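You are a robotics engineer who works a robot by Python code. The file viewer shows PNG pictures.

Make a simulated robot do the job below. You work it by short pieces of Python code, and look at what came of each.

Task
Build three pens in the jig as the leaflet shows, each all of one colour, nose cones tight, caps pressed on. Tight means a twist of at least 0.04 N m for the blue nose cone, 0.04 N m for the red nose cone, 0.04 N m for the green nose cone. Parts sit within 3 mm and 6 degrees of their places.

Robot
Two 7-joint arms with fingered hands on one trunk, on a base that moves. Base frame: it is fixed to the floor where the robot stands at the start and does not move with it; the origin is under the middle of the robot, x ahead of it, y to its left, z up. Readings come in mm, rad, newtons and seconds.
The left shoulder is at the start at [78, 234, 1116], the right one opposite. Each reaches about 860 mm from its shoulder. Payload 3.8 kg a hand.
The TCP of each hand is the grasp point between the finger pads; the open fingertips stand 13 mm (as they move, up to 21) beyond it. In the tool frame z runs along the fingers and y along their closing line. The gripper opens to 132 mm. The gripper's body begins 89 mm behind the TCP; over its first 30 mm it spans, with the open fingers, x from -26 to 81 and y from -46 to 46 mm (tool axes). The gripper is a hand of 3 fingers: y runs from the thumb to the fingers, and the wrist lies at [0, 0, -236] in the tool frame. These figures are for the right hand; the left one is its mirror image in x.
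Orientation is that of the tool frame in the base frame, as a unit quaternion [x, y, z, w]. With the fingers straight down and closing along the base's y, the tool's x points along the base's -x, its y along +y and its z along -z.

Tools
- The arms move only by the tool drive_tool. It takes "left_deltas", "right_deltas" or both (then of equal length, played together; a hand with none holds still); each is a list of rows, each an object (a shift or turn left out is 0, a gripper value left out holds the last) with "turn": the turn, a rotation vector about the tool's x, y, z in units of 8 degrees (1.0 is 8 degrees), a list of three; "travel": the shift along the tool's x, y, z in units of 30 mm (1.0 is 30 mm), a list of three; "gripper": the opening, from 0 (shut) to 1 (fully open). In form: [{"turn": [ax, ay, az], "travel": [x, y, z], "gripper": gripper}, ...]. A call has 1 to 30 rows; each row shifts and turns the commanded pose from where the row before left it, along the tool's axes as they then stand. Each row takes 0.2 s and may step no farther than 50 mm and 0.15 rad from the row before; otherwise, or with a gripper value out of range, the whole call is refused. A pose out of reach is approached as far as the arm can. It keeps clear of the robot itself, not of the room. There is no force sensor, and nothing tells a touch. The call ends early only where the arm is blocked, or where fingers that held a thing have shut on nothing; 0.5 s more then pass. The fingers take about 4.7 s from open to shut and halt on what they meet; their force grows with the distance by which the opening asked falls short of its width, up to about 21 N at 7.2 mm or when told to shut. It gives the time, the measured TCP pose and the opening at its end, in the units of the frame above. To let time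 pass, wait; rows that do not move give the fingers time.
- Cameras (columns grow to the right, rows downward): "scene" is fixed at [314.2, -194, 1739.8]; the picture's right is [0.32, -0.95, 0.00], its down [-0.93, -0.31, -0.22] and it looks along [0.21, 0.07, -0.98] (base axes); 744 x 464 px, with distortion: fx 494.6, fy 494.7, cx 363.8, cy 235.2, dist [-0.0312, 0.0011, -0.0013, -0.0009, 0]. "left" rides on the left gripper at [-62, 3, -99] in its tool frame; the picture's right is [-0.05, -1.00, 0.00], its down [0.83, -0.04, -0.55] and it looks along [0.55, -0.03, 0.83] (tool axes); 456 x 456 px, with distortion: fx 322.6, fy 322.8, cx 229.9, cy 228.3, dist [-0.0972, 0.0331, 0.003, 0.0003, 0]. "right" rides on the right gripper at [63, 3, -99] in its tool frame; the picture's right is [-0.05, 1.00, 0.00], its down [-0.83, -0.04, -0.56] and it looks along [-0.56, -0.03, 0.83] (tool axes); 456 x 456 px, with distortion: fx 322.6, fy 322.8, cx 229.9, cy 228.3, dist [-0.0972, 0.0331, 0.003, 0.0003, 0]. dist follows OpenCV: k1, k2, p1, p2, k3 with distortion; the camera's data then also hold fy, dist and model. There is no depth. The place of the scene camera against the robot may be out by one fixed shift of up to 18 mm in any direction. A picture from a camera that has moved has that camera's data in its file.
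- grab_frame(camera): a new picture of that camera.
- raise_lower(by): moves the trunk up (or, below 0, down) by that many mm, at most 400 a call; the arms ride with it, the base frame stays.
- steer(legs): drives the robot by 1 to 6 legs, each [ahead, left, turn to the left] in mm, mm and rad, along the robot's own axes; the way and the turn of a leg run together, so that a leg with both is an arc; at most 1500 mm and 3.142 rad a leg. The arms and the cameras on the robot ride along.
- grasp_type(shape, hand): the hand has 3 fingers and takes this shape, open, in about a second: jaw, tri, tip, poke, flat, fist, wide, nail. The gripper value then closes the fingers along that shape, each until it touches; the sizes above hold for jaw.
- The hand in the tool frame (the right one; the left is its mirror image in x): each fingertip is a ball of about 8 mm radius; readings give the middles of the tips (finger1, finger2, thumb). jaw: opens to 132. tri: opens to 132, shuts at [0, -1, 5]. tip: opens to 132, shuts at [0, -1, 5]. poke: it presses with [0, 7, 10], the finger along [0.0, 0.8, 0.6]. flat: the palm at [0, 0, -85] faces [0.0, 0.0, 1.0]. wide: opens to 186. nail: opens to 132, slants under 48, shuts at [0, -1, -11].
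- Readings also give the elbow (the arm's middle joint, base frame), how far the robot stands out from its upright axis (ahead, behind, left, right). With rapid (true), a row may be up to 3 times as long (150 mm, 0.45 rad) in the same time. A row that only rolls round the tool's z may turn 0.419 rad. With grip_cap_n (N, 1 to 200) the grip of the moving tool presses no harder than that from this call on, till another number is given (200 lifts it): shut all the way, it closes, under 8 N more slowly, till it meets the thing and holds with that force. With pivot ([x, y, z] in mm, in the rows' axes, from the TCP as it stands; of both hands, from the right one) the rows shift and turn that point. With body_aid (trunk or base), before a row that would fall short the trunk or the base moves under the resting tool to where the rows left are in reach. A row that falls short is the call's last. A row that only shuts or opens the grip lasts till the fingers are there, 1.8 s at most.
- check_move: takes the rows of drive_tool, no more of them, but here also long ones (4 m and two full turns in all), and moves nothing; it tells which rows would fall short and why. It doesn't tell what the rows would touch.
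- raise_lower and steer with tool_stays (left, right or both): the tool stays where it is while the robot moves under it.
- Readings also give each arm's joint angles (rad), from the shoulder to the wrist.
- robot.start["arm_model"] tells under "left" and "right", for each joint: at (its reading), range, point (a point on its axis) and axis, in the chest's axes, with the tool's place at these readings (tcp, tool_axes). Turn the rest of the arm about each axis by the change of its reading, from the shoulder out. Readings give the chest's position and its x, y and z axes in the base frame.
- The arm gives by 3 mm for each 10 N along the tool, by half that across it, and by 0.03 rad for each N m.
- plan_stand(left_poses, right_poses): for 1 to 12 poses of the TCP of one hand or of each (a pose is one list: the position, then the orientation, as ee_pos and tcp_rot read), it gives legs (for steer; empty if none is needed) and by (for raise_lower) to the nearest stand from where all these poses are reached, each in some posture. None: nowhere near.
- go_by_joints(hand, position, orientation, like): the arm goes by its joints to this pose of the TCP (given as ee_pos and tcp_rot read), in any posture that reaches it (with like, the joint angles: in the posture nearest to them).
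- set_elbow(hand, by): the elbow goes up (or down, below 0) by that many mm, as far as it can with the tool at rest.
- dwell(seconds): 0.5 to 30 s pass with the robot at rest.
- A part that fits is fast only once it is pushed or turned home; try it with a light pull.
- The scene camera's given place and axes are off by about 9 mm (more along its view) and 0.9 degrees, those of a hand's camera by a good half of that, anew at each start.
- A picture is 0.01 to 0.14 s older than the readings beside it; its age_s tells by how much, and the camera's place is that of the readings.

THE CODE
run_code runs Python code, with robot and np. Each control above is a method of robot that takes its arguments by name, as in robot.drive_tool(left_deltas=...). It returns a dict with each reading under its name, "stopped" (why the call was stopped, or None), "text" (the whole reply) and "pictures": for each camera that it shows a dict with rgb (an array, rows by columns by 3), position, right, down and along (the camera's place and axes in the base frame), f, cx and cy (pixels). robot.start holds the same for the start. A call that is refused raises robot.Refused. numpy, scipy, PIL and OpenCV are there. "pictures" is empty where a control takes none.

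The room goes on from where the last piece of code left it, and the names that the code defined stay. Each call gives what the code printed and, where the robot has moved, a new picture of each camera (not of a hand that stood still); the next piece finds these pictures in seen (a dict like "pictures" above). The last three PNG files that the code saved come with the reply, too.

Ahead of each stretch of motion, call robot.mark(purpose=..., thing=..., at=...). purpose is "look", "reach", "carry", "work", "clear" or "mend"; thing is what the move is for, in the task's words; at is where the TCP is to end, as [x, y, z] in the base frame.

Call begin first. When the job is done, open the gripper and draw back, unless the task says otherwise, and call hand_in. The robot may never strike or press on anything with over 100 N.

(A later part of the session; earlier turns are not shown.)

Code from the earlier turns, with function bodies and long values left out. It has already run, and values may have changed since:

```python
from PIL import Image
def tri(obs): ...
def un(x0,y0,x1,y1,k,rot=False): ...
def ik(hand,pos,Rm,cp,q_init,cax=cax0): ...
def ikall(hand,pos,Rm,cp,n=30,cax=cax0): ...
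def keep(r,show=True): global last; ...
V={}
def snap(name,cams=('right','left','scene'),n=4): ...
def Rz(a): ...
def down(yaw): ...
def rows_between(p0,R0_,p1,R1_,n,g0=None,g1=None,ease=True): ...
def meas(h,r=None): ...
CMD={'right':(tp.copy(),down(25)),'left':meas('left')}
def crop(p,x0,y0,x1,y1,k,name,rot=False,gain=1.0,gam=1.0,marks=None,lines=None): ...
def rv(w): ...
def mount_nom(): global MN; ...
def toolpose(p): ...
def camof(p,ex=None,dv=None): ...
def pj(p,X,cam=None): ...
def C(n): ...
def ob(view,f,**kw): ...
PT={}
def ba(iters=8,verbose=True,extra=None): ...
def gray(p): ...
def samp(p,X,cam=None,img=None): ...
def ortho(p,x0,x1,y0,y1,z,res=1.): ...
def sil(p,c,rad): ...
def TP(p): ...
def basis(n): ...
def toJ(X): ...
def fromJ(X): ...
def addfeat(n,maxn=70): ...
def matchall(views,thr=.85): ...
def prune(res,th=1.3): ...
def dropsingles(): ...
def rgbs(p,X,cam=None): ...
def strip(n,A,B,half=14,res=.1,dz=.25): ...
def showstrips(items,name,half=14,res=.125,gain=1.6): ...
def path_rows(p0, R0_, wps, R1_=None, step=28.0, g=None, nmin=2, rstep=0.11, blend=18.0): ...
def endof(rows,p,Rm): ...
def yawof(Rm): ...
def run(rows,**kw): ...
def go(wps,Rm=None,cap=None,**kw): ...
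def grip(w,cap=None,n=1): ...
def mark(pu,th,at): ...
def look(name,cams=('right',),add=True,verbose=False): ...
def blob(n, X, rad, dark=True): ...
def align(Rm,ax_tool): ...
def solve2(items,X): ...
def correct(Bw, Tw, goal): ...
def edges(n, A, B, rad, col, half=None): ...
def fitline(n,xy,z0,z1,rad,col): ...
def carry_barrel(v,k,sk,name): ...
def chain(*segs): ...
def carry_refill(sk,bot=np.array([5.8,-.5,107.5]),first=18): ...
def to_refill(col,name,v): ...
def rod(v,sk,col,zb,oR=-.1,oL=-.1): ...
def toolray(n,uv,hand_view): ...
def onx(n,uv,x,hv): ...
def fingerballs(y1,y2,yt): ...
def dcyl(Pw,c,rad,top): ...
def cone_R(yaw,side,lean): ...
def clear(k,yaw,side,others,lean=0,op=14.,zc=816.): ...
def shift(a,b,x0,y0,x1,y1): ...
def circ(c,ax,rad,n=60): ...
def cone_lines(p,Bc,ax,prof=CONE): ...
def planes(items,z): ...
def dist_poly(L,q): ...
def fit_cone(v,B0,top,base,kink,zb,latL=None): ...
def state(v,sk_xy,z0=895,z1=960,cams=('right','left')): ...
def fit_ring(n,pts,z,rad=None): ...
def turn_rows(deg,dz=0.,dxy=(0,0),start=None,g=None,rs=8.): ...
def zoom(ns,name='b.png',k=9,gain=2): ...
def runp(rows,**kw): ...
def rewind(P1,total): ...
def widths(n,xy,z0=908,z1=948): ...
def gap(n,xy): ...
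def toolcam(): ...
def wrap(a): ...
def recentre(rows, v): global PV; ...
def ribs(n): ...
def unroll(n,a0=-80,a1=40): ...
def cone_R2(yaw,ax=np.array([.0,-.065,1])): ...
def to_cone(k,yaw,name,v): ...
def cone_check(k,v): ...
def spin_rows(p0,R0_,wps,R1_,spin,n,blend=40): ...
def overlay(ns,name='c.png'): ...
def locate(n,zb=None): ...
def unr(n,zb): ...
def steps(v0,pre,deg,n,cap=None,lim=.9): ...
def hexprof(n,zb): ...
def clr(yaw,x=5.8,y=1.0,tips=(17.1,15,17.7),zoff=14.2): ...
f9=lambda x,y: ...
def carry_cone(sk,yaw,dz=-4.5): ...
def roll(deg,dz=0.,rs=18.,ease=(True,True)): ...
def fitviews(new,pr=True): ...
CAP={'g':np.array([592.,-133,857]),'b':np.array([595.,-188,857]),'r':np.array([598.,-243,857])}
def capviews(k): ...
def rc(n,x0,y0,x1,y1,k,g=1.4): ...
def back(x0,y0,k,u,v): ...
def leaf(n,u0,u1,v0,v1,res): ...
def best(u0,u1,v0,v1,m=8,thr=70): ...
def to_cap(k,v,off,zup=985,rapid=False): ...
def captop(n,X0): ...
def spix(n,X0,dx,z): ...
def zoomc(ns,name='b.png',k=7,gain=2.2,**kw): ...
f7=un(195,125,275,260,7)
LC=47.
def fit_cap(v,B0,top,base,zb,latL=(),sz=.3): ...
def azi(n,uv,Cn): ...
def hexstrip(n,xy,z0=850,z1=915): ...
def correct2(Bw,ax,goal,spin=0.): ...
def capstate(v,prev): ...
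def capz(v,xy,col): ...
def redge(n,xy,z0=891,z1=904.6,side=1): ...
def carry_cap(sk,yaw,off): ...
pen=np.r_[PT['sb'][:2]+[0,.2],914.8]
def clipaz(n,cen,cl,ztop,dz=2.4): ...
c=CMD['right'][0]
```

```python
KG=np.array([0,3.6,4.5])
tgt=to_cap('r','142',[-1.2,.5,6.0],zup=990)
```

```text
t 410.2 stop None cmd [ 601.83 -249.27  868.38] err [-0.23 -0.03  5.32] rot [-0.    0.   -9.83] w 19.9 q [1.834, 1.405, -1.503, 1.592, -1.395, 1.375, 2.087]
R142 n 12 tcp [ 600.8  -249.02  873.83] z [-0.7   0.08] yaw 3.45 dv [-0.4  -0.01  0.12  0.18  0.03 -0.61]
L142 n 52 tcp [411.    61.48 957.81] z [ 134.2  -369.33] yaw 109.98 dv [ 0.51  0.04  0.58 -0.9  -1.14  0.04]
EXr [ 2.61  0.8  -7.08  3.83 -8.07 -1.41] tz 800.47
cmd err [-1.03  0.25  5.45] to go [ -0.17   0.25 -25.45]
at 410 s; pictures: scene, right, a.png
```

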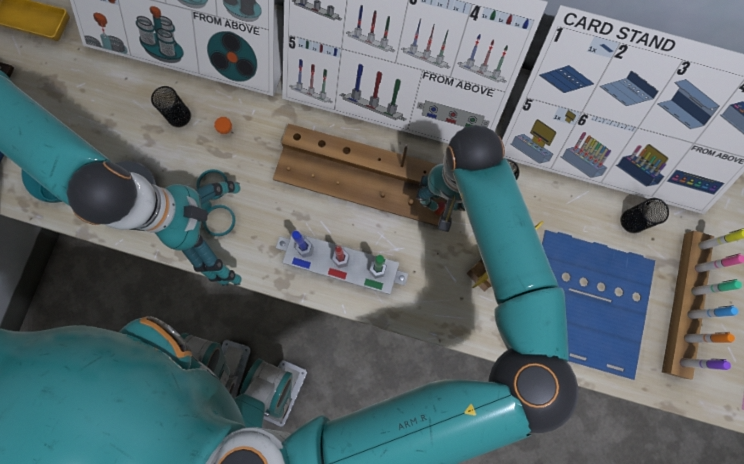

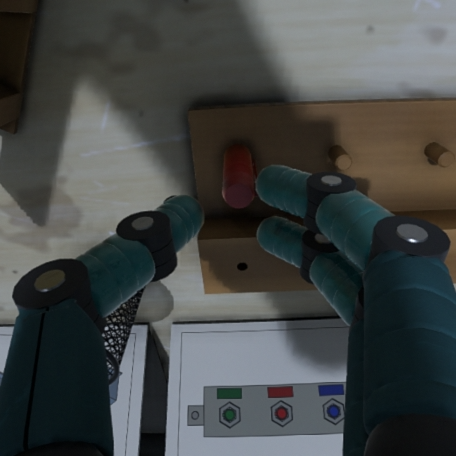

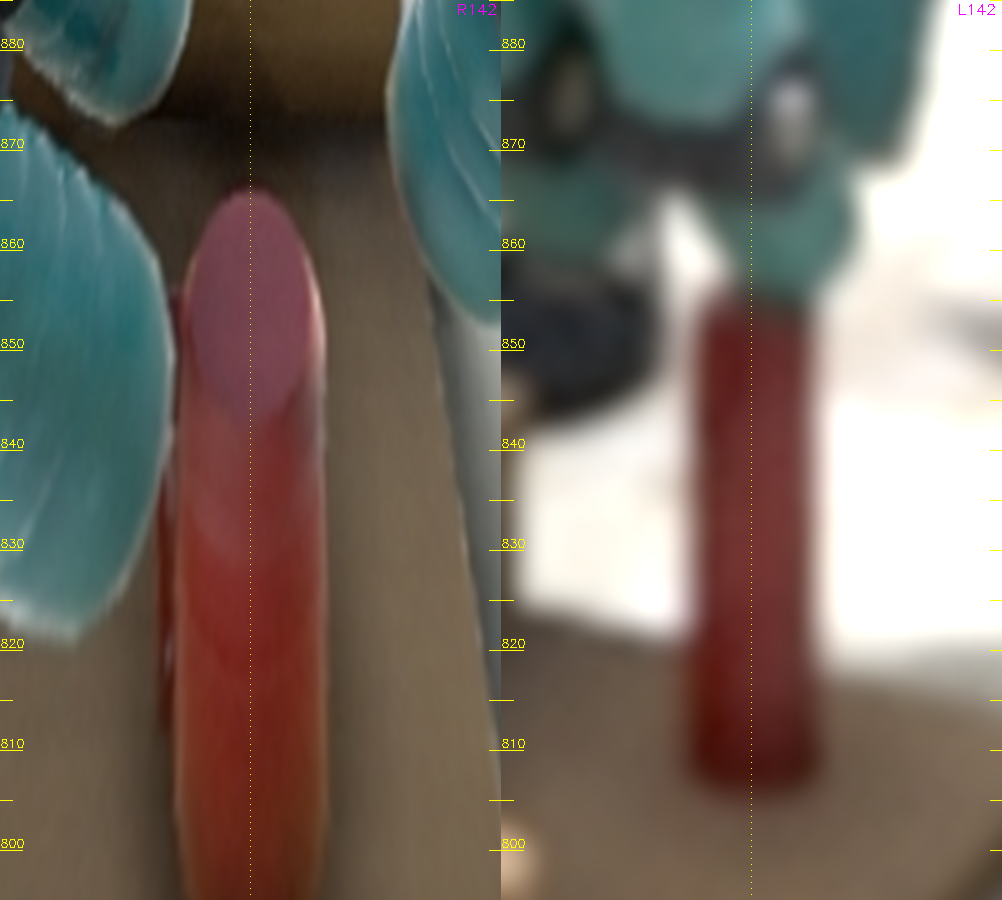

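```python
go(CMD['right'][0]+[-.9,-.5,-25.5],None,step=8)
look('143',('right',),add=False); t,Rm=TP(V['R143']); X=captop('R143',CAP['r']); e=Rm.T@(X-[0,0,12]-t); print('in tool',e); z0_=t[2]
assert np.linalg.norm((e-KG)[:2])<1.6
grip(0,cap=10,n=3)
mark('carry','red cap',np.r_[PT['sr'][:2],940])
go(CMD['right'][0]+[0,.5,19],None,nmin=3); look('144',('right','left'),add=False); zoomc(['R143','R144']); print(TP(V['R144'])[0][2]-z0_)
showstrips([(n,np.r_[CAP['r'][:2],795],np.r_[CAP['r'][:2],885]) for n in['R144','L144']],'a.png',half=20,res=.1,gain=2)
Image.fromarray(np.hstack([crop(V[n],215,200,285,255,10,None,gain=2.6,gam=.8) for n in['R143','R144']])).save('c.png')
```

```text
t 411.3 stop None cmd [ 600.93 -249.77  842.88] err [-2.53  0.07  7.72] rot [-0.07  2.   -7.83] w 19.9 q [1.824, 1.395, -1.557, 1.595, -1.403, 1.309, 2.086]
R143 n 4 tcp [ 599.08 -249.44  850.02] z [-0.89 -0.41] yaw 3.54 dv [ 0.31  0.05  0.12  0.03 -0.27 -0.11]
EXr [ 2.61  0.8  -7.08  3.83 -8.09 -1.37] tz 800.47
in tool [-1.32  4.28  6.15]
t 412.9 stop None cmd [ 600.93 -249.77  842.88] err [-2.63 -0.13  7.52] rot [-0.07  2.   -7.83] w 2.6 q [1.822, 1.395, -1.557, 1.595, -1.403, 1.309, 2.086]
  tips [[11.9, 10.7, 5.8], [-12.0, 8.0, 4.7], [0.0, -10.2, 3.4]]
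t 413.8 stop None cmd [ 600.93 -249.27  861.88] err [-1.23  0.77  6.72] rot [ 0.07 -2.   -9.83] w 2.9 q [1.85, 1.405, -1.539, 1.597, -1.389, 1.349, 2.086]
R144 n 7 tcp [ 600.11 -248.87  868.73] z [-0.12  0.17] yaw 3.48 dv [-0.18 -0.23 -0.16 -0.1   0.32 -0.22]
L144 n 52 tcp [410.98  61.58 957.89] z [ 134.14 -369.46] yaw 109.98 dv [ 0.54  0.1   0.59 -0.94 -1.03 -0.07]
EXr [ 2.61  0.8  -7.06  3.83 -8.07 -1.4 ] tz 800.46
18.70709279491291
at 414 s; pictures: scene, right, b.png, a.png, c.png
```

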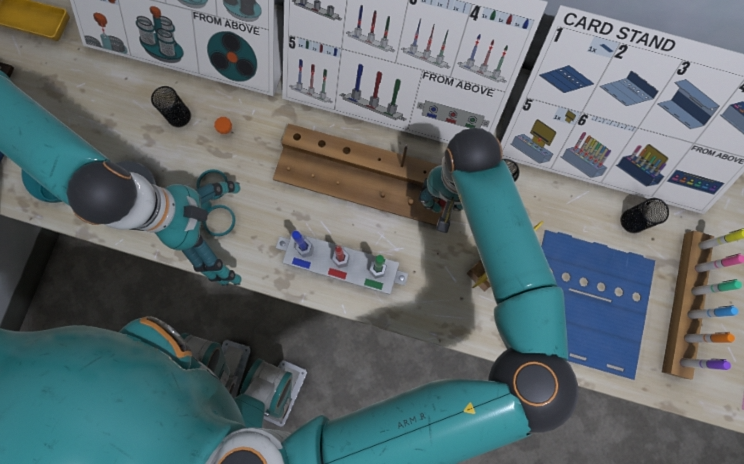

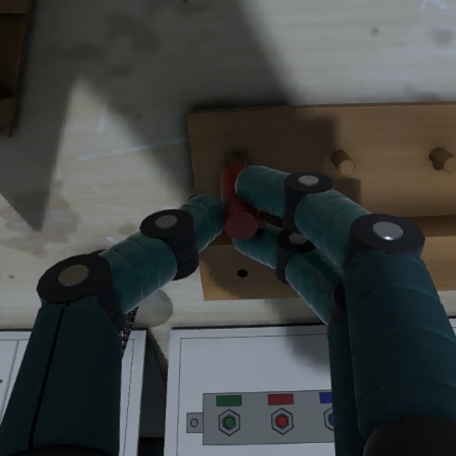

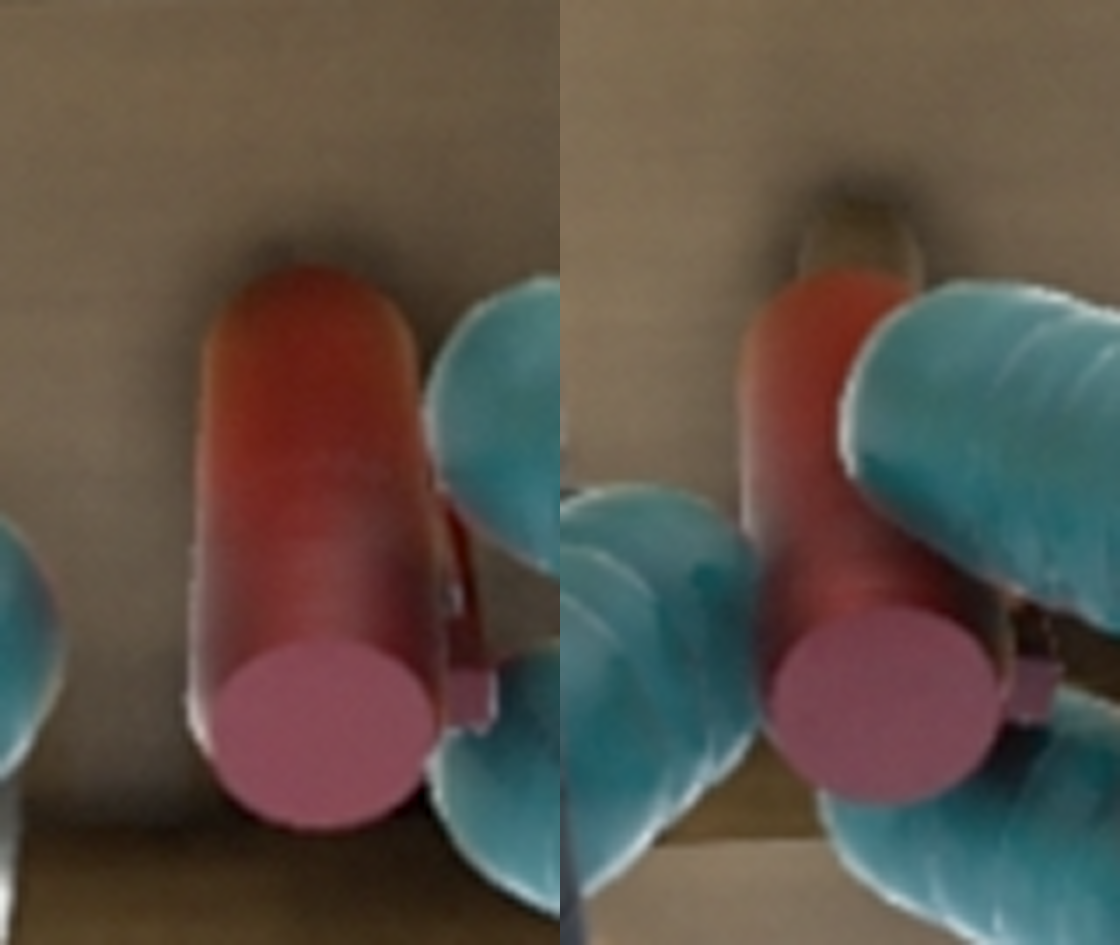

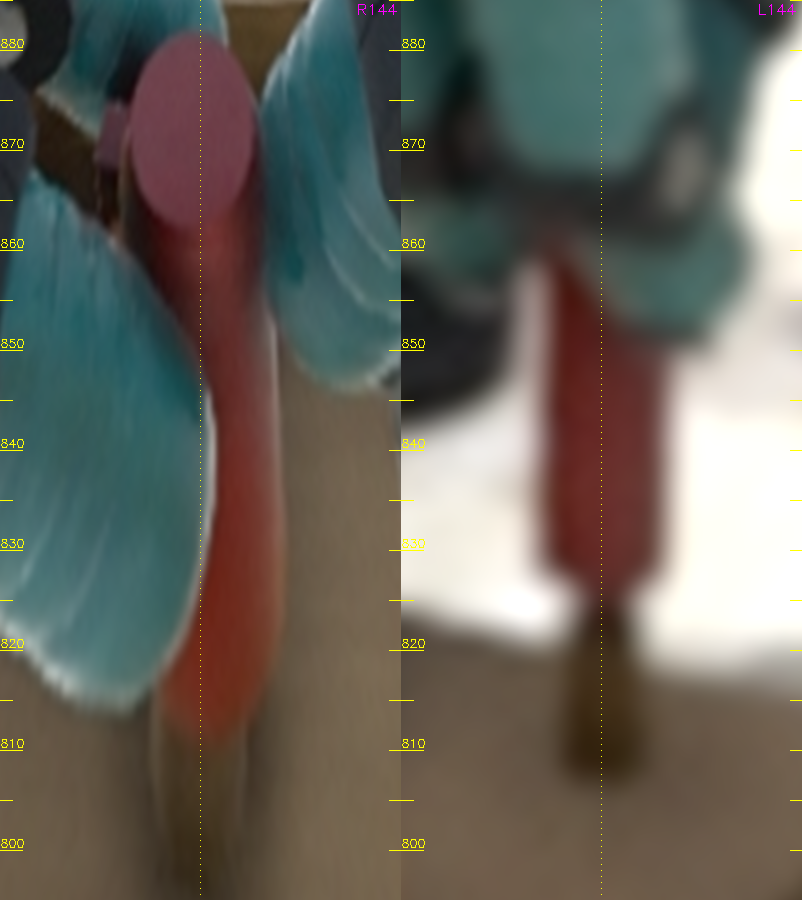

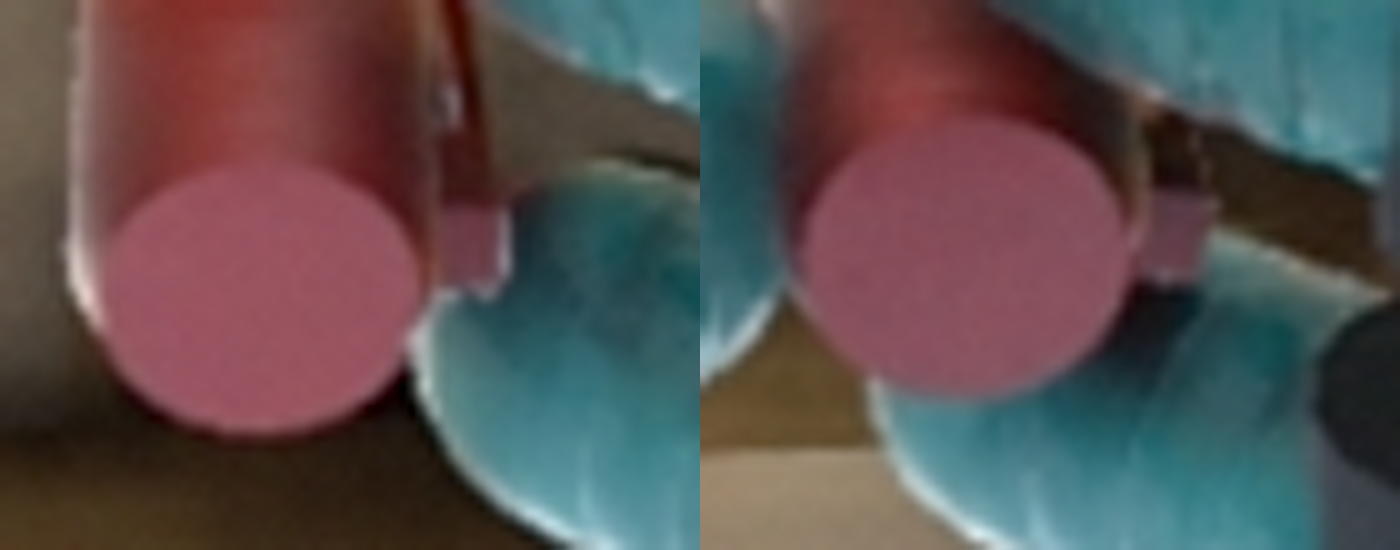

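```python
Bc,ax=fit_cap('144',CAP['r'],f7(327,705),[f7(*q) for q in[(180,365),(190,330),(215,295),(250,275),(290,268),(330,276),(355,291)]],827.6); print('held',Bc-CAP['r'],ax)
f10=un(215,200,285,255,10); t,Rm=TP(V['R144']); cl=azi('R144',f10(475,235),Bc+(LC-2.7)*ax); print('clip',cl,'standing',clipaz('R143',f10(262,298),f10(474,248),855.9,2.7))
T_=Bc+LC*ax; Bc=Bc+[.2,0,0]; ax=(T_-Bc)/LC; HB=Rm.T@(Bc-t); HA=Rm.T@ax; print(HB,HA)
yw=4+(273.7-cl[0]); print(yw)
carry_cap('sr',yw,[0.,1.3,6.3])
pen=np.r_[PT['sr'][:2]+[0,.2],914.8]
state('145',pen,890,1000); zoomc(['R144','R145'])
Image.fromarray(np.hstack([crop(V[n],215,200,285,255,10,None,gain=2.6,gam=.8) for n in['R144','R145']])).save('c.png')
```

```text
res [ 0.01  0.    0.94 -0.12 -0.22 -0.43 -0.14  0.3   0.61  0.05]
held [  0.4   -1.13 -28.26] [-0.03  0.04  1.  ]
clip (np.float64(86.1), np.float64(8.0)) standing (np.float64(94.1), np.float64(8.1))
[-1.03  2.5  41.12] [ 0.04  0.05 -1.  ]
191.6
t 418.7 stop None cmd [ 447.96 -101.59  985.67] err [-1.06 -0.41  4.43] rot [ 3.77 -2.88 -5.97] w 2.9 q [2.002, 1.407, -1.189, 2.253, -1.262, 1.634, -0.445]
R145 n 20 tcp [ 447.45 -101.11  990.98] z [ 45.5  -33.46] yaw -168.74 dv [ 0.16  0.28  0.47  0.4  -0.13 -0.25]
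L145 n 50 tcp [410.87  61.42 957.79] z [ 134.47 -369.31] yaw 109.99 dv [ 0.42 -0.06  0.48 -0.84 -1.28  0.2 ]
EXr [ 2.61  0.8  -7.01  3.84 -8.09 -1.4 ] tz 800.42
base by hand [ -0.5   -0.87 949.99] cmd base [ -0.   -1.5 944.7] [[11.3, 10.7, 5.4], [-12.0, 8.0, 4.7], [0.0, -10.2, 3.4]]
at 419 s; pictures: scene, right, a.png, b.png, c.png
```

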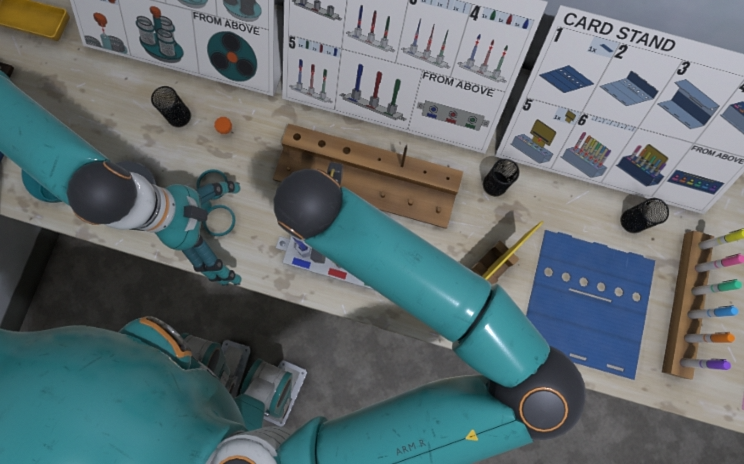

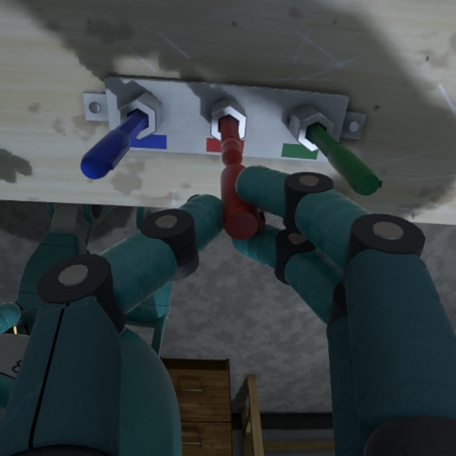

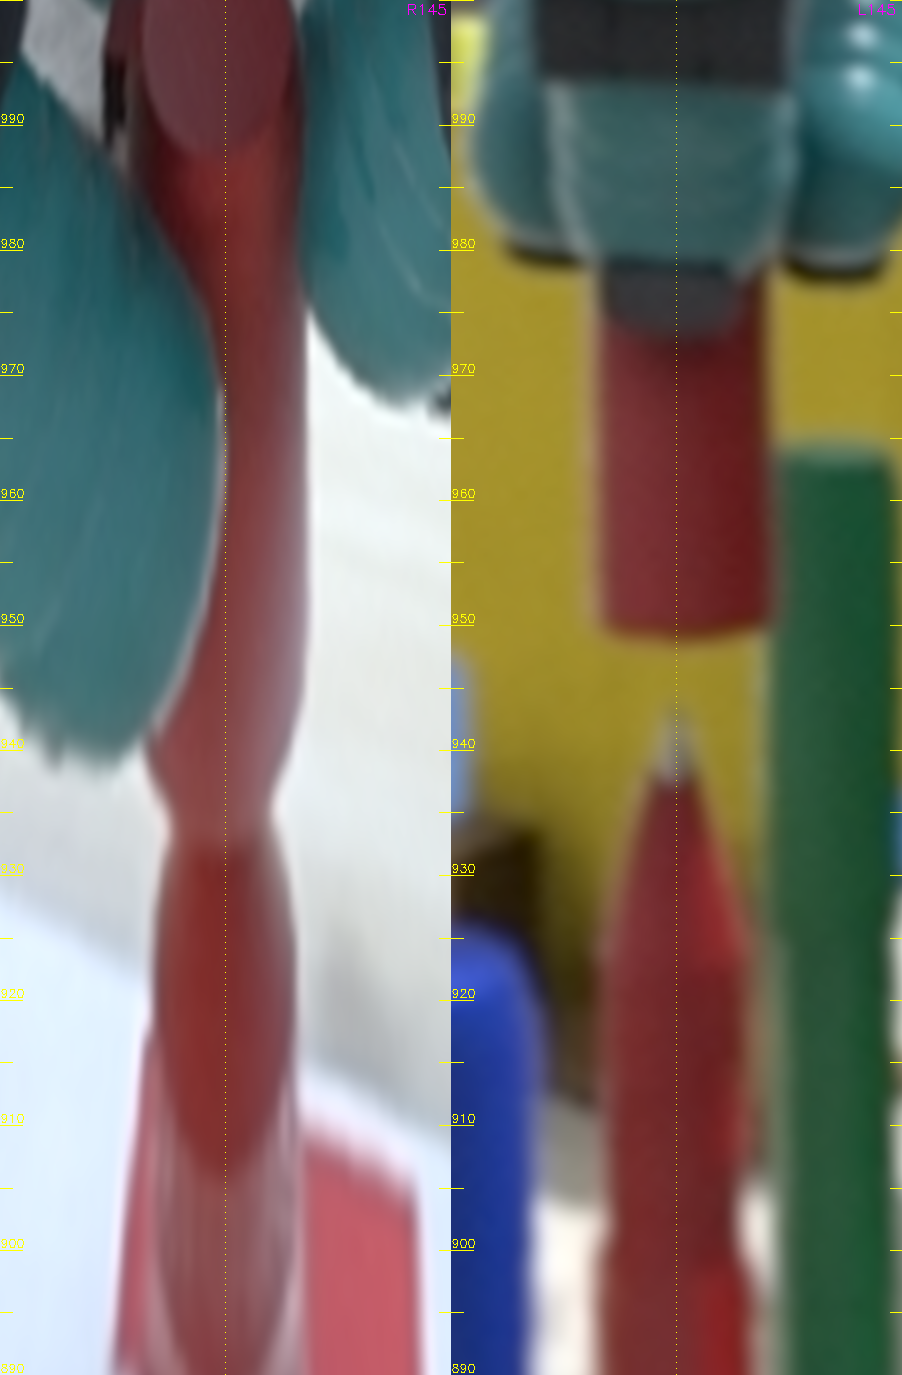

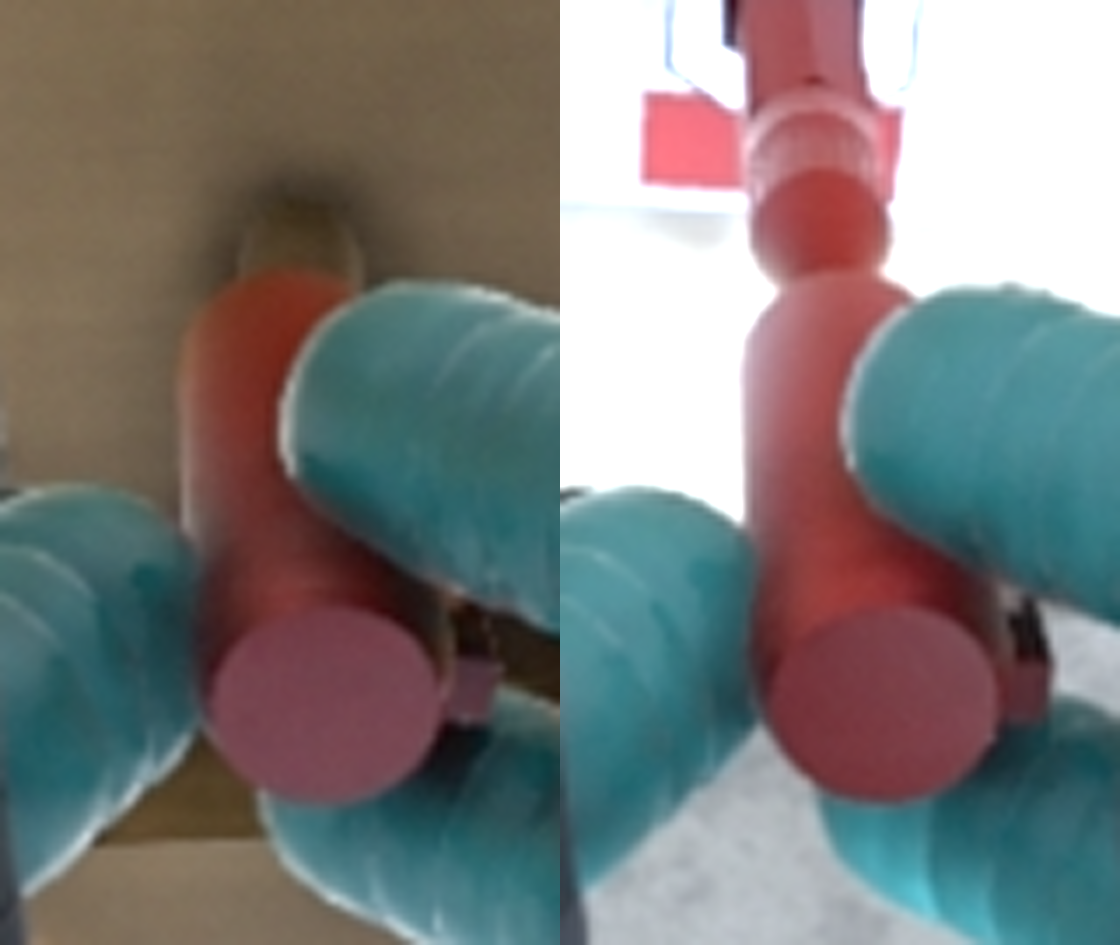

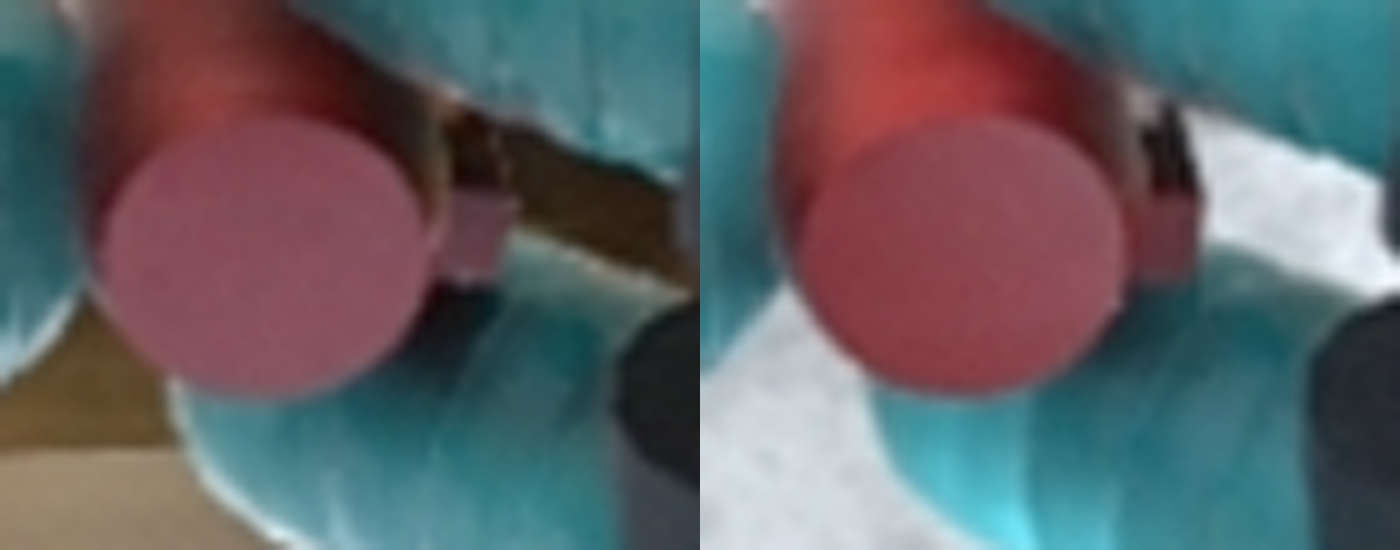

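```python
c=CMD['right'][0]
run(chain(([c+[.45,.45,-7]],None,dict(nmin=2)),([c+[.45,.45,-23]],None,dict(step=6))))
state('146',pen,890,975); print(clipaz('R145',f10(262,256),f10(466,238),997,2.7))
```

```text
t 420.2 stop None cmd [ 448.41 -101.14  962.67] err [-1.11 -0.16  6.43] rot [ 3.41  1.05 -8.04] w 2.6 q [1.955, 1.4, -1.208, 2.278, -1.318, 1.597, -0.431]
R146 n 14 tcp [ 447.47 -100.59  968.41] z [ 45.76 -34.28] yaw -168.79 dv [ 0.91  0.34 -0.18  0.52 -1.27 -0.69]
L146 n 51 tcp [410.92  61.47 957.76] z [ 134.43 -369.25] yaw 110.0 dv [ 0.47 -0.05  0.5  -0.79 -1.22  0.27]
EXr [ 2.62  0.8  -6.93  3.85 -8.11 -1.39] tz 800.34
base by hand [ -0.48  -0.39 927.43] cmd base [  0.45  -1.05 921.7 ] [[11.3, 10.7, 5.4], [-12.0, 8.0, 4.7], [0.0, -10.2, 3.4]]
(np.float64(-88.8), np.float64(8.0))
at 420 s; pictures: scene, right, a.png
```

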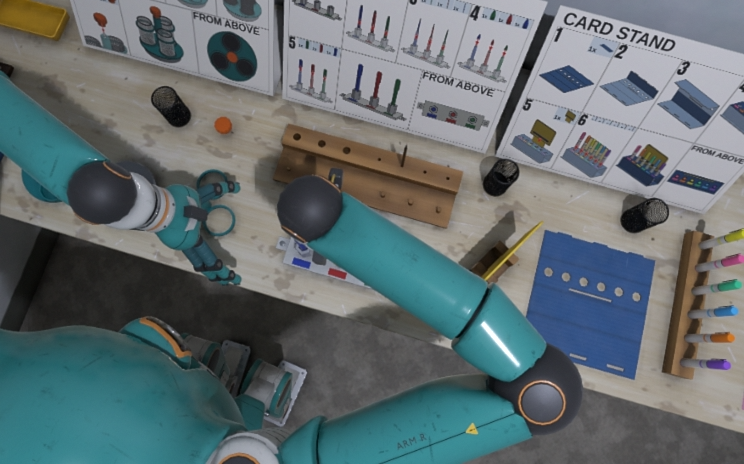

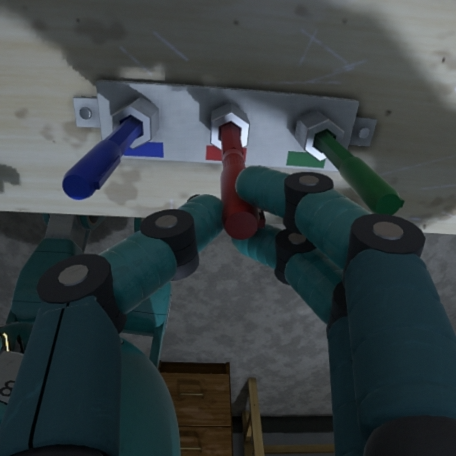

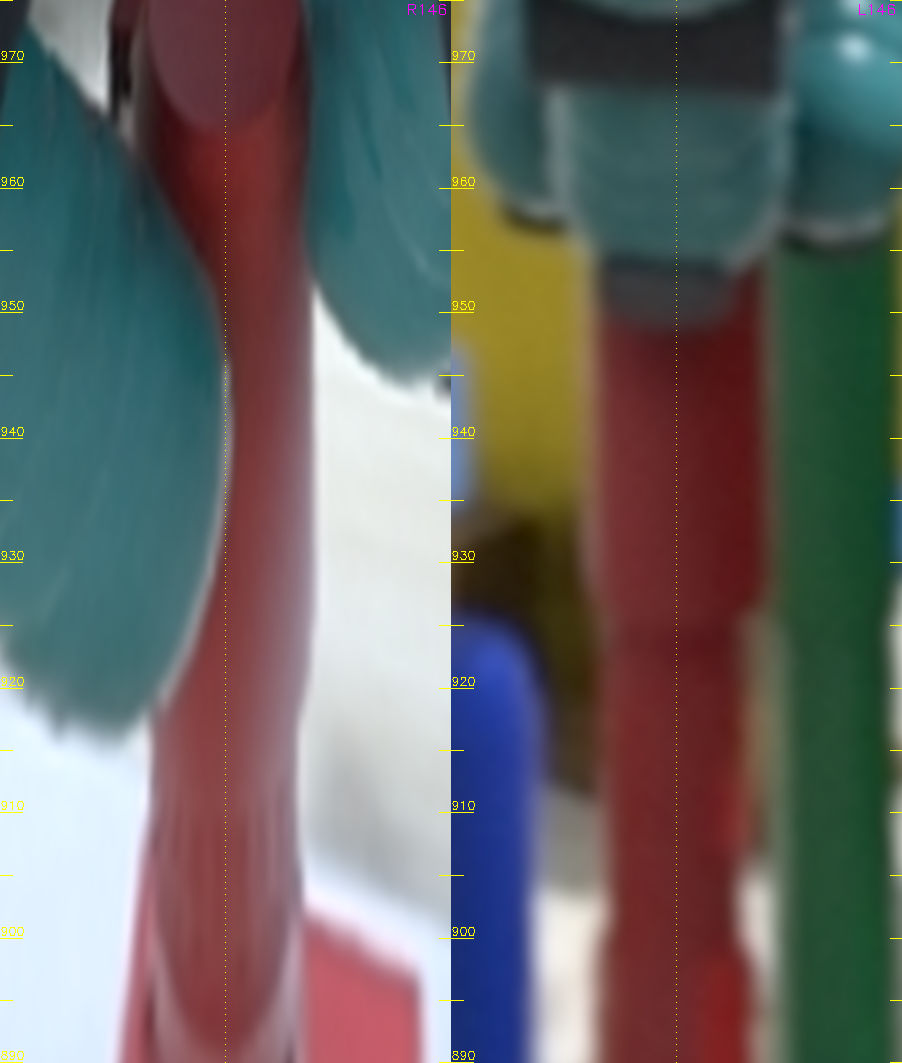

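```python
run(turn_rows(-2.4,dz=-21.5,dxy=(.25,.15),rs=.5)); look('147',('right','left'),add=False); t,Rm=TP(V['R147']); off=t-CMD['right'][0]; e=t+Rm@HB-np.r_[pen[:2],0]; print(off,e)
assert off[2]<7.3 and np.hypot(*e[:2])<1.4
c=CMD['right'][0]; mark('work','red cap',c+[0,0,1.])
run(chain(([c+np.r_[-.5*e[:2],-7]],None,dict(nmin=3)),([c+np.r_[-.5*e[:2]+[-.9,-.2],-17]],None,dict(nmin=6))),grip_cap_n=21)
capstate('148','147')
showstrips([(n,np.r_[pen[:2],885],np.r_[pen[:2],925]) for n in['L145','L147','L148']],'c.png',half=11,res=.055,gain=1.8)
```

```text
t 421.7 stop None cmd [ 448.49 -101.05  941.17] err [-0.49  1.35  6.83] rot [ 0.61 -0.34 -5.55] w 2.6 q [1.927, 1.396, -1.253, 2.297, -1.374, 1.548, -0.466]
R147 n 12 tcp [ 447.91 -100.28  947.39] z [ 46.79 -34.35] yaw -166.28 dv [ 0.07 -0.35  0.01 -0.45 -0.15 -0.41]
L147 n 53 tcp [410.88  61.45 957.78] z [ 134.4  -369.26] yaw 109.99 dv [ 0.43 -0.02  0.51 -0.77 -1.23  0.16]
EXr [ 2.62  0.81 -6.95  3.85 -8.12 -1.39] tz 800.36
[-0.58  0.77  6.22] [  0.12  -0.1  906.42]
t 423.6 stop None cmd [ 447.53 -101.2   924.17] err [ 1.27  1.5  12.63] rot [ 1.54 -8.24 -3.4 ] w 3.4 q [1.902, 1.389, -1.26, 2.307, -1.41, 1.531, -0.456]
R148 n 13 tcp [448.58 -99.22 937.18] z [ 53.47 -32.19] yaw -166.21 dv [-0.44  0.73 -0.09  1.02  0.54 -0.91]
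L148 n 54 tcp [410.36  61.9  957.89] z [ 134.37 -369.23] yaw 109.98 dv [-0.13  0.01  0.06 -0.17  0.5   0.31]
EXr [ 2.61  0.8  -6.93  3.85 -8.14 -1.38] tz 800.34
base by hand [  1.07   1.05 896.2 ] cmd base [ -0.26  -1.05 883.2 ] [[11.6, 10.9, 5.1], [-12.2, 1.6, 2.3], [-0.1, -7.1, 2.1]]
off [ 1.05  1.98 13.  ]
at 424 s; pictures: scene, right, a.png, b.png, c.png
```

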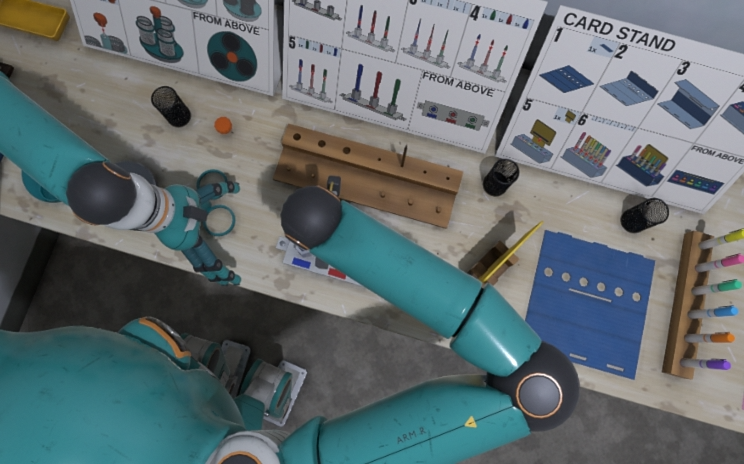

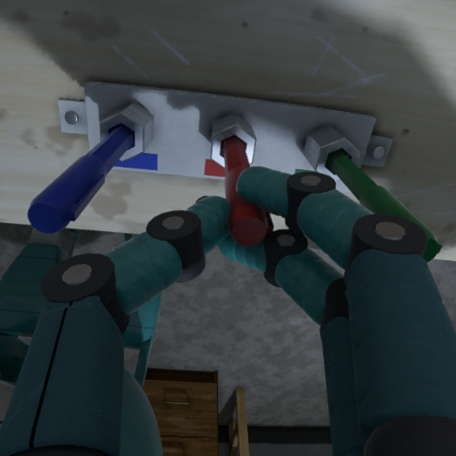

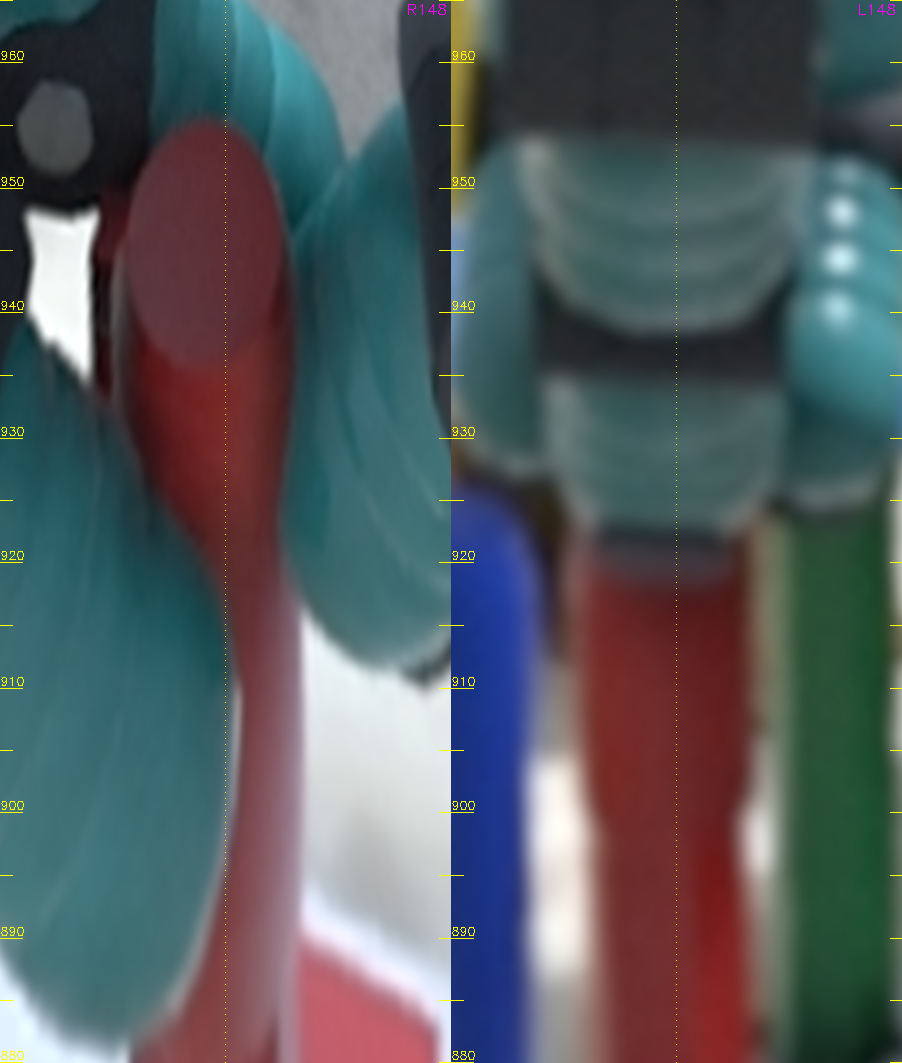

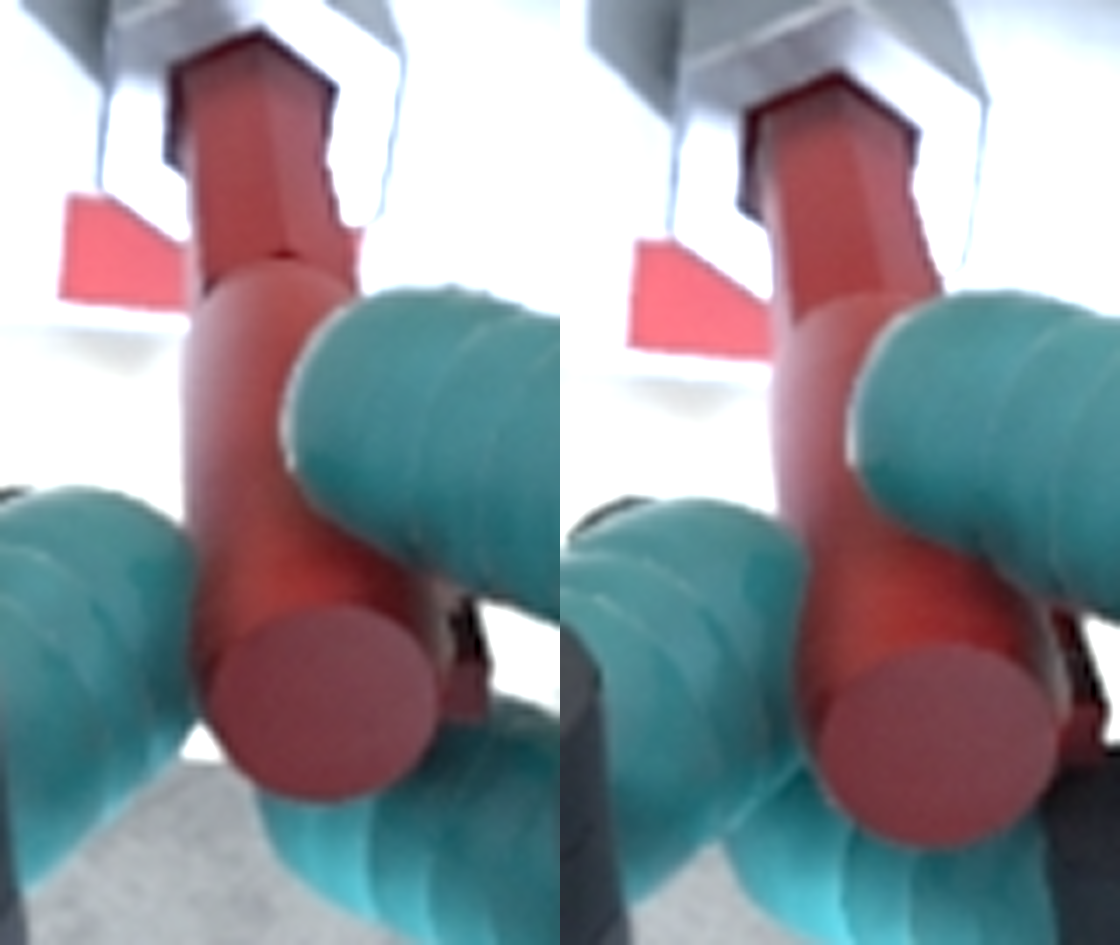

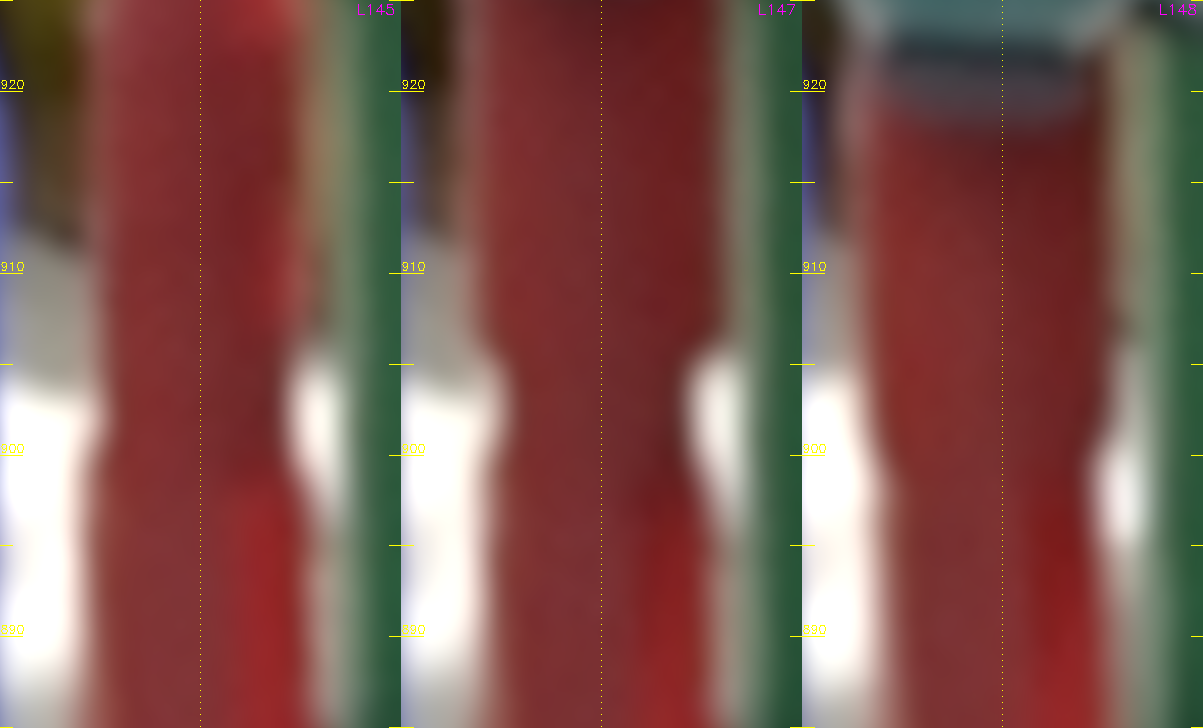

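```python
c=CMD['right'][0]
run(chain(([c+[.2,1.,7]],None,dict(nmin=2)),([c+[.3,1.3,14.5]],None,dict(nmin=3))),grip_cap_n=10)
capstate('149','147')
showstrips([(n,np.r_[pen[:2],885],np.r_[pen[:2],925]) for n in['L147','L148','L149']],'c.png',half=11,res=.055,gain=1.8)
```

```text
t 424.9 stop None cmd [447.83 -99.9  938.67] err [0.67 1.7  6.53] rot [ 2.79 -2.04 -3.48] w 1.5 q [1.916, 1.388, -1.248, 2.299, -1.382, 1.548, -0.457]
R149 n 12 tcp [447.83 -98.54 944.82] z [ 47.15 -33.3 ] yaw -166.28 dv [-0.3   0.06  0.07  0.05  0.36 -0.79]
L149 n 55 tcp [410.99  61.45 958.22] z [ 134.73 -368.84] yaw 109.98 dv [ 0.1   0.2   0.37 -1.4  -0.22  0.03]
EXr [ 2.61  0.8  -6.93  3.85 -8.15 -1.38] tz 800.34
base by hand [  0.06   1.68 903.84] cmd base [  0.04   0.25 897.7 ] [[11.8, 12.5, 5.7], [-12.2, 4.1, 4.4], [-0.5, -6.7, 3.0]]
off [-0.    1.36  6.15]
at 425 s; pictures: scene, right, a.png, b.png, c.png
```

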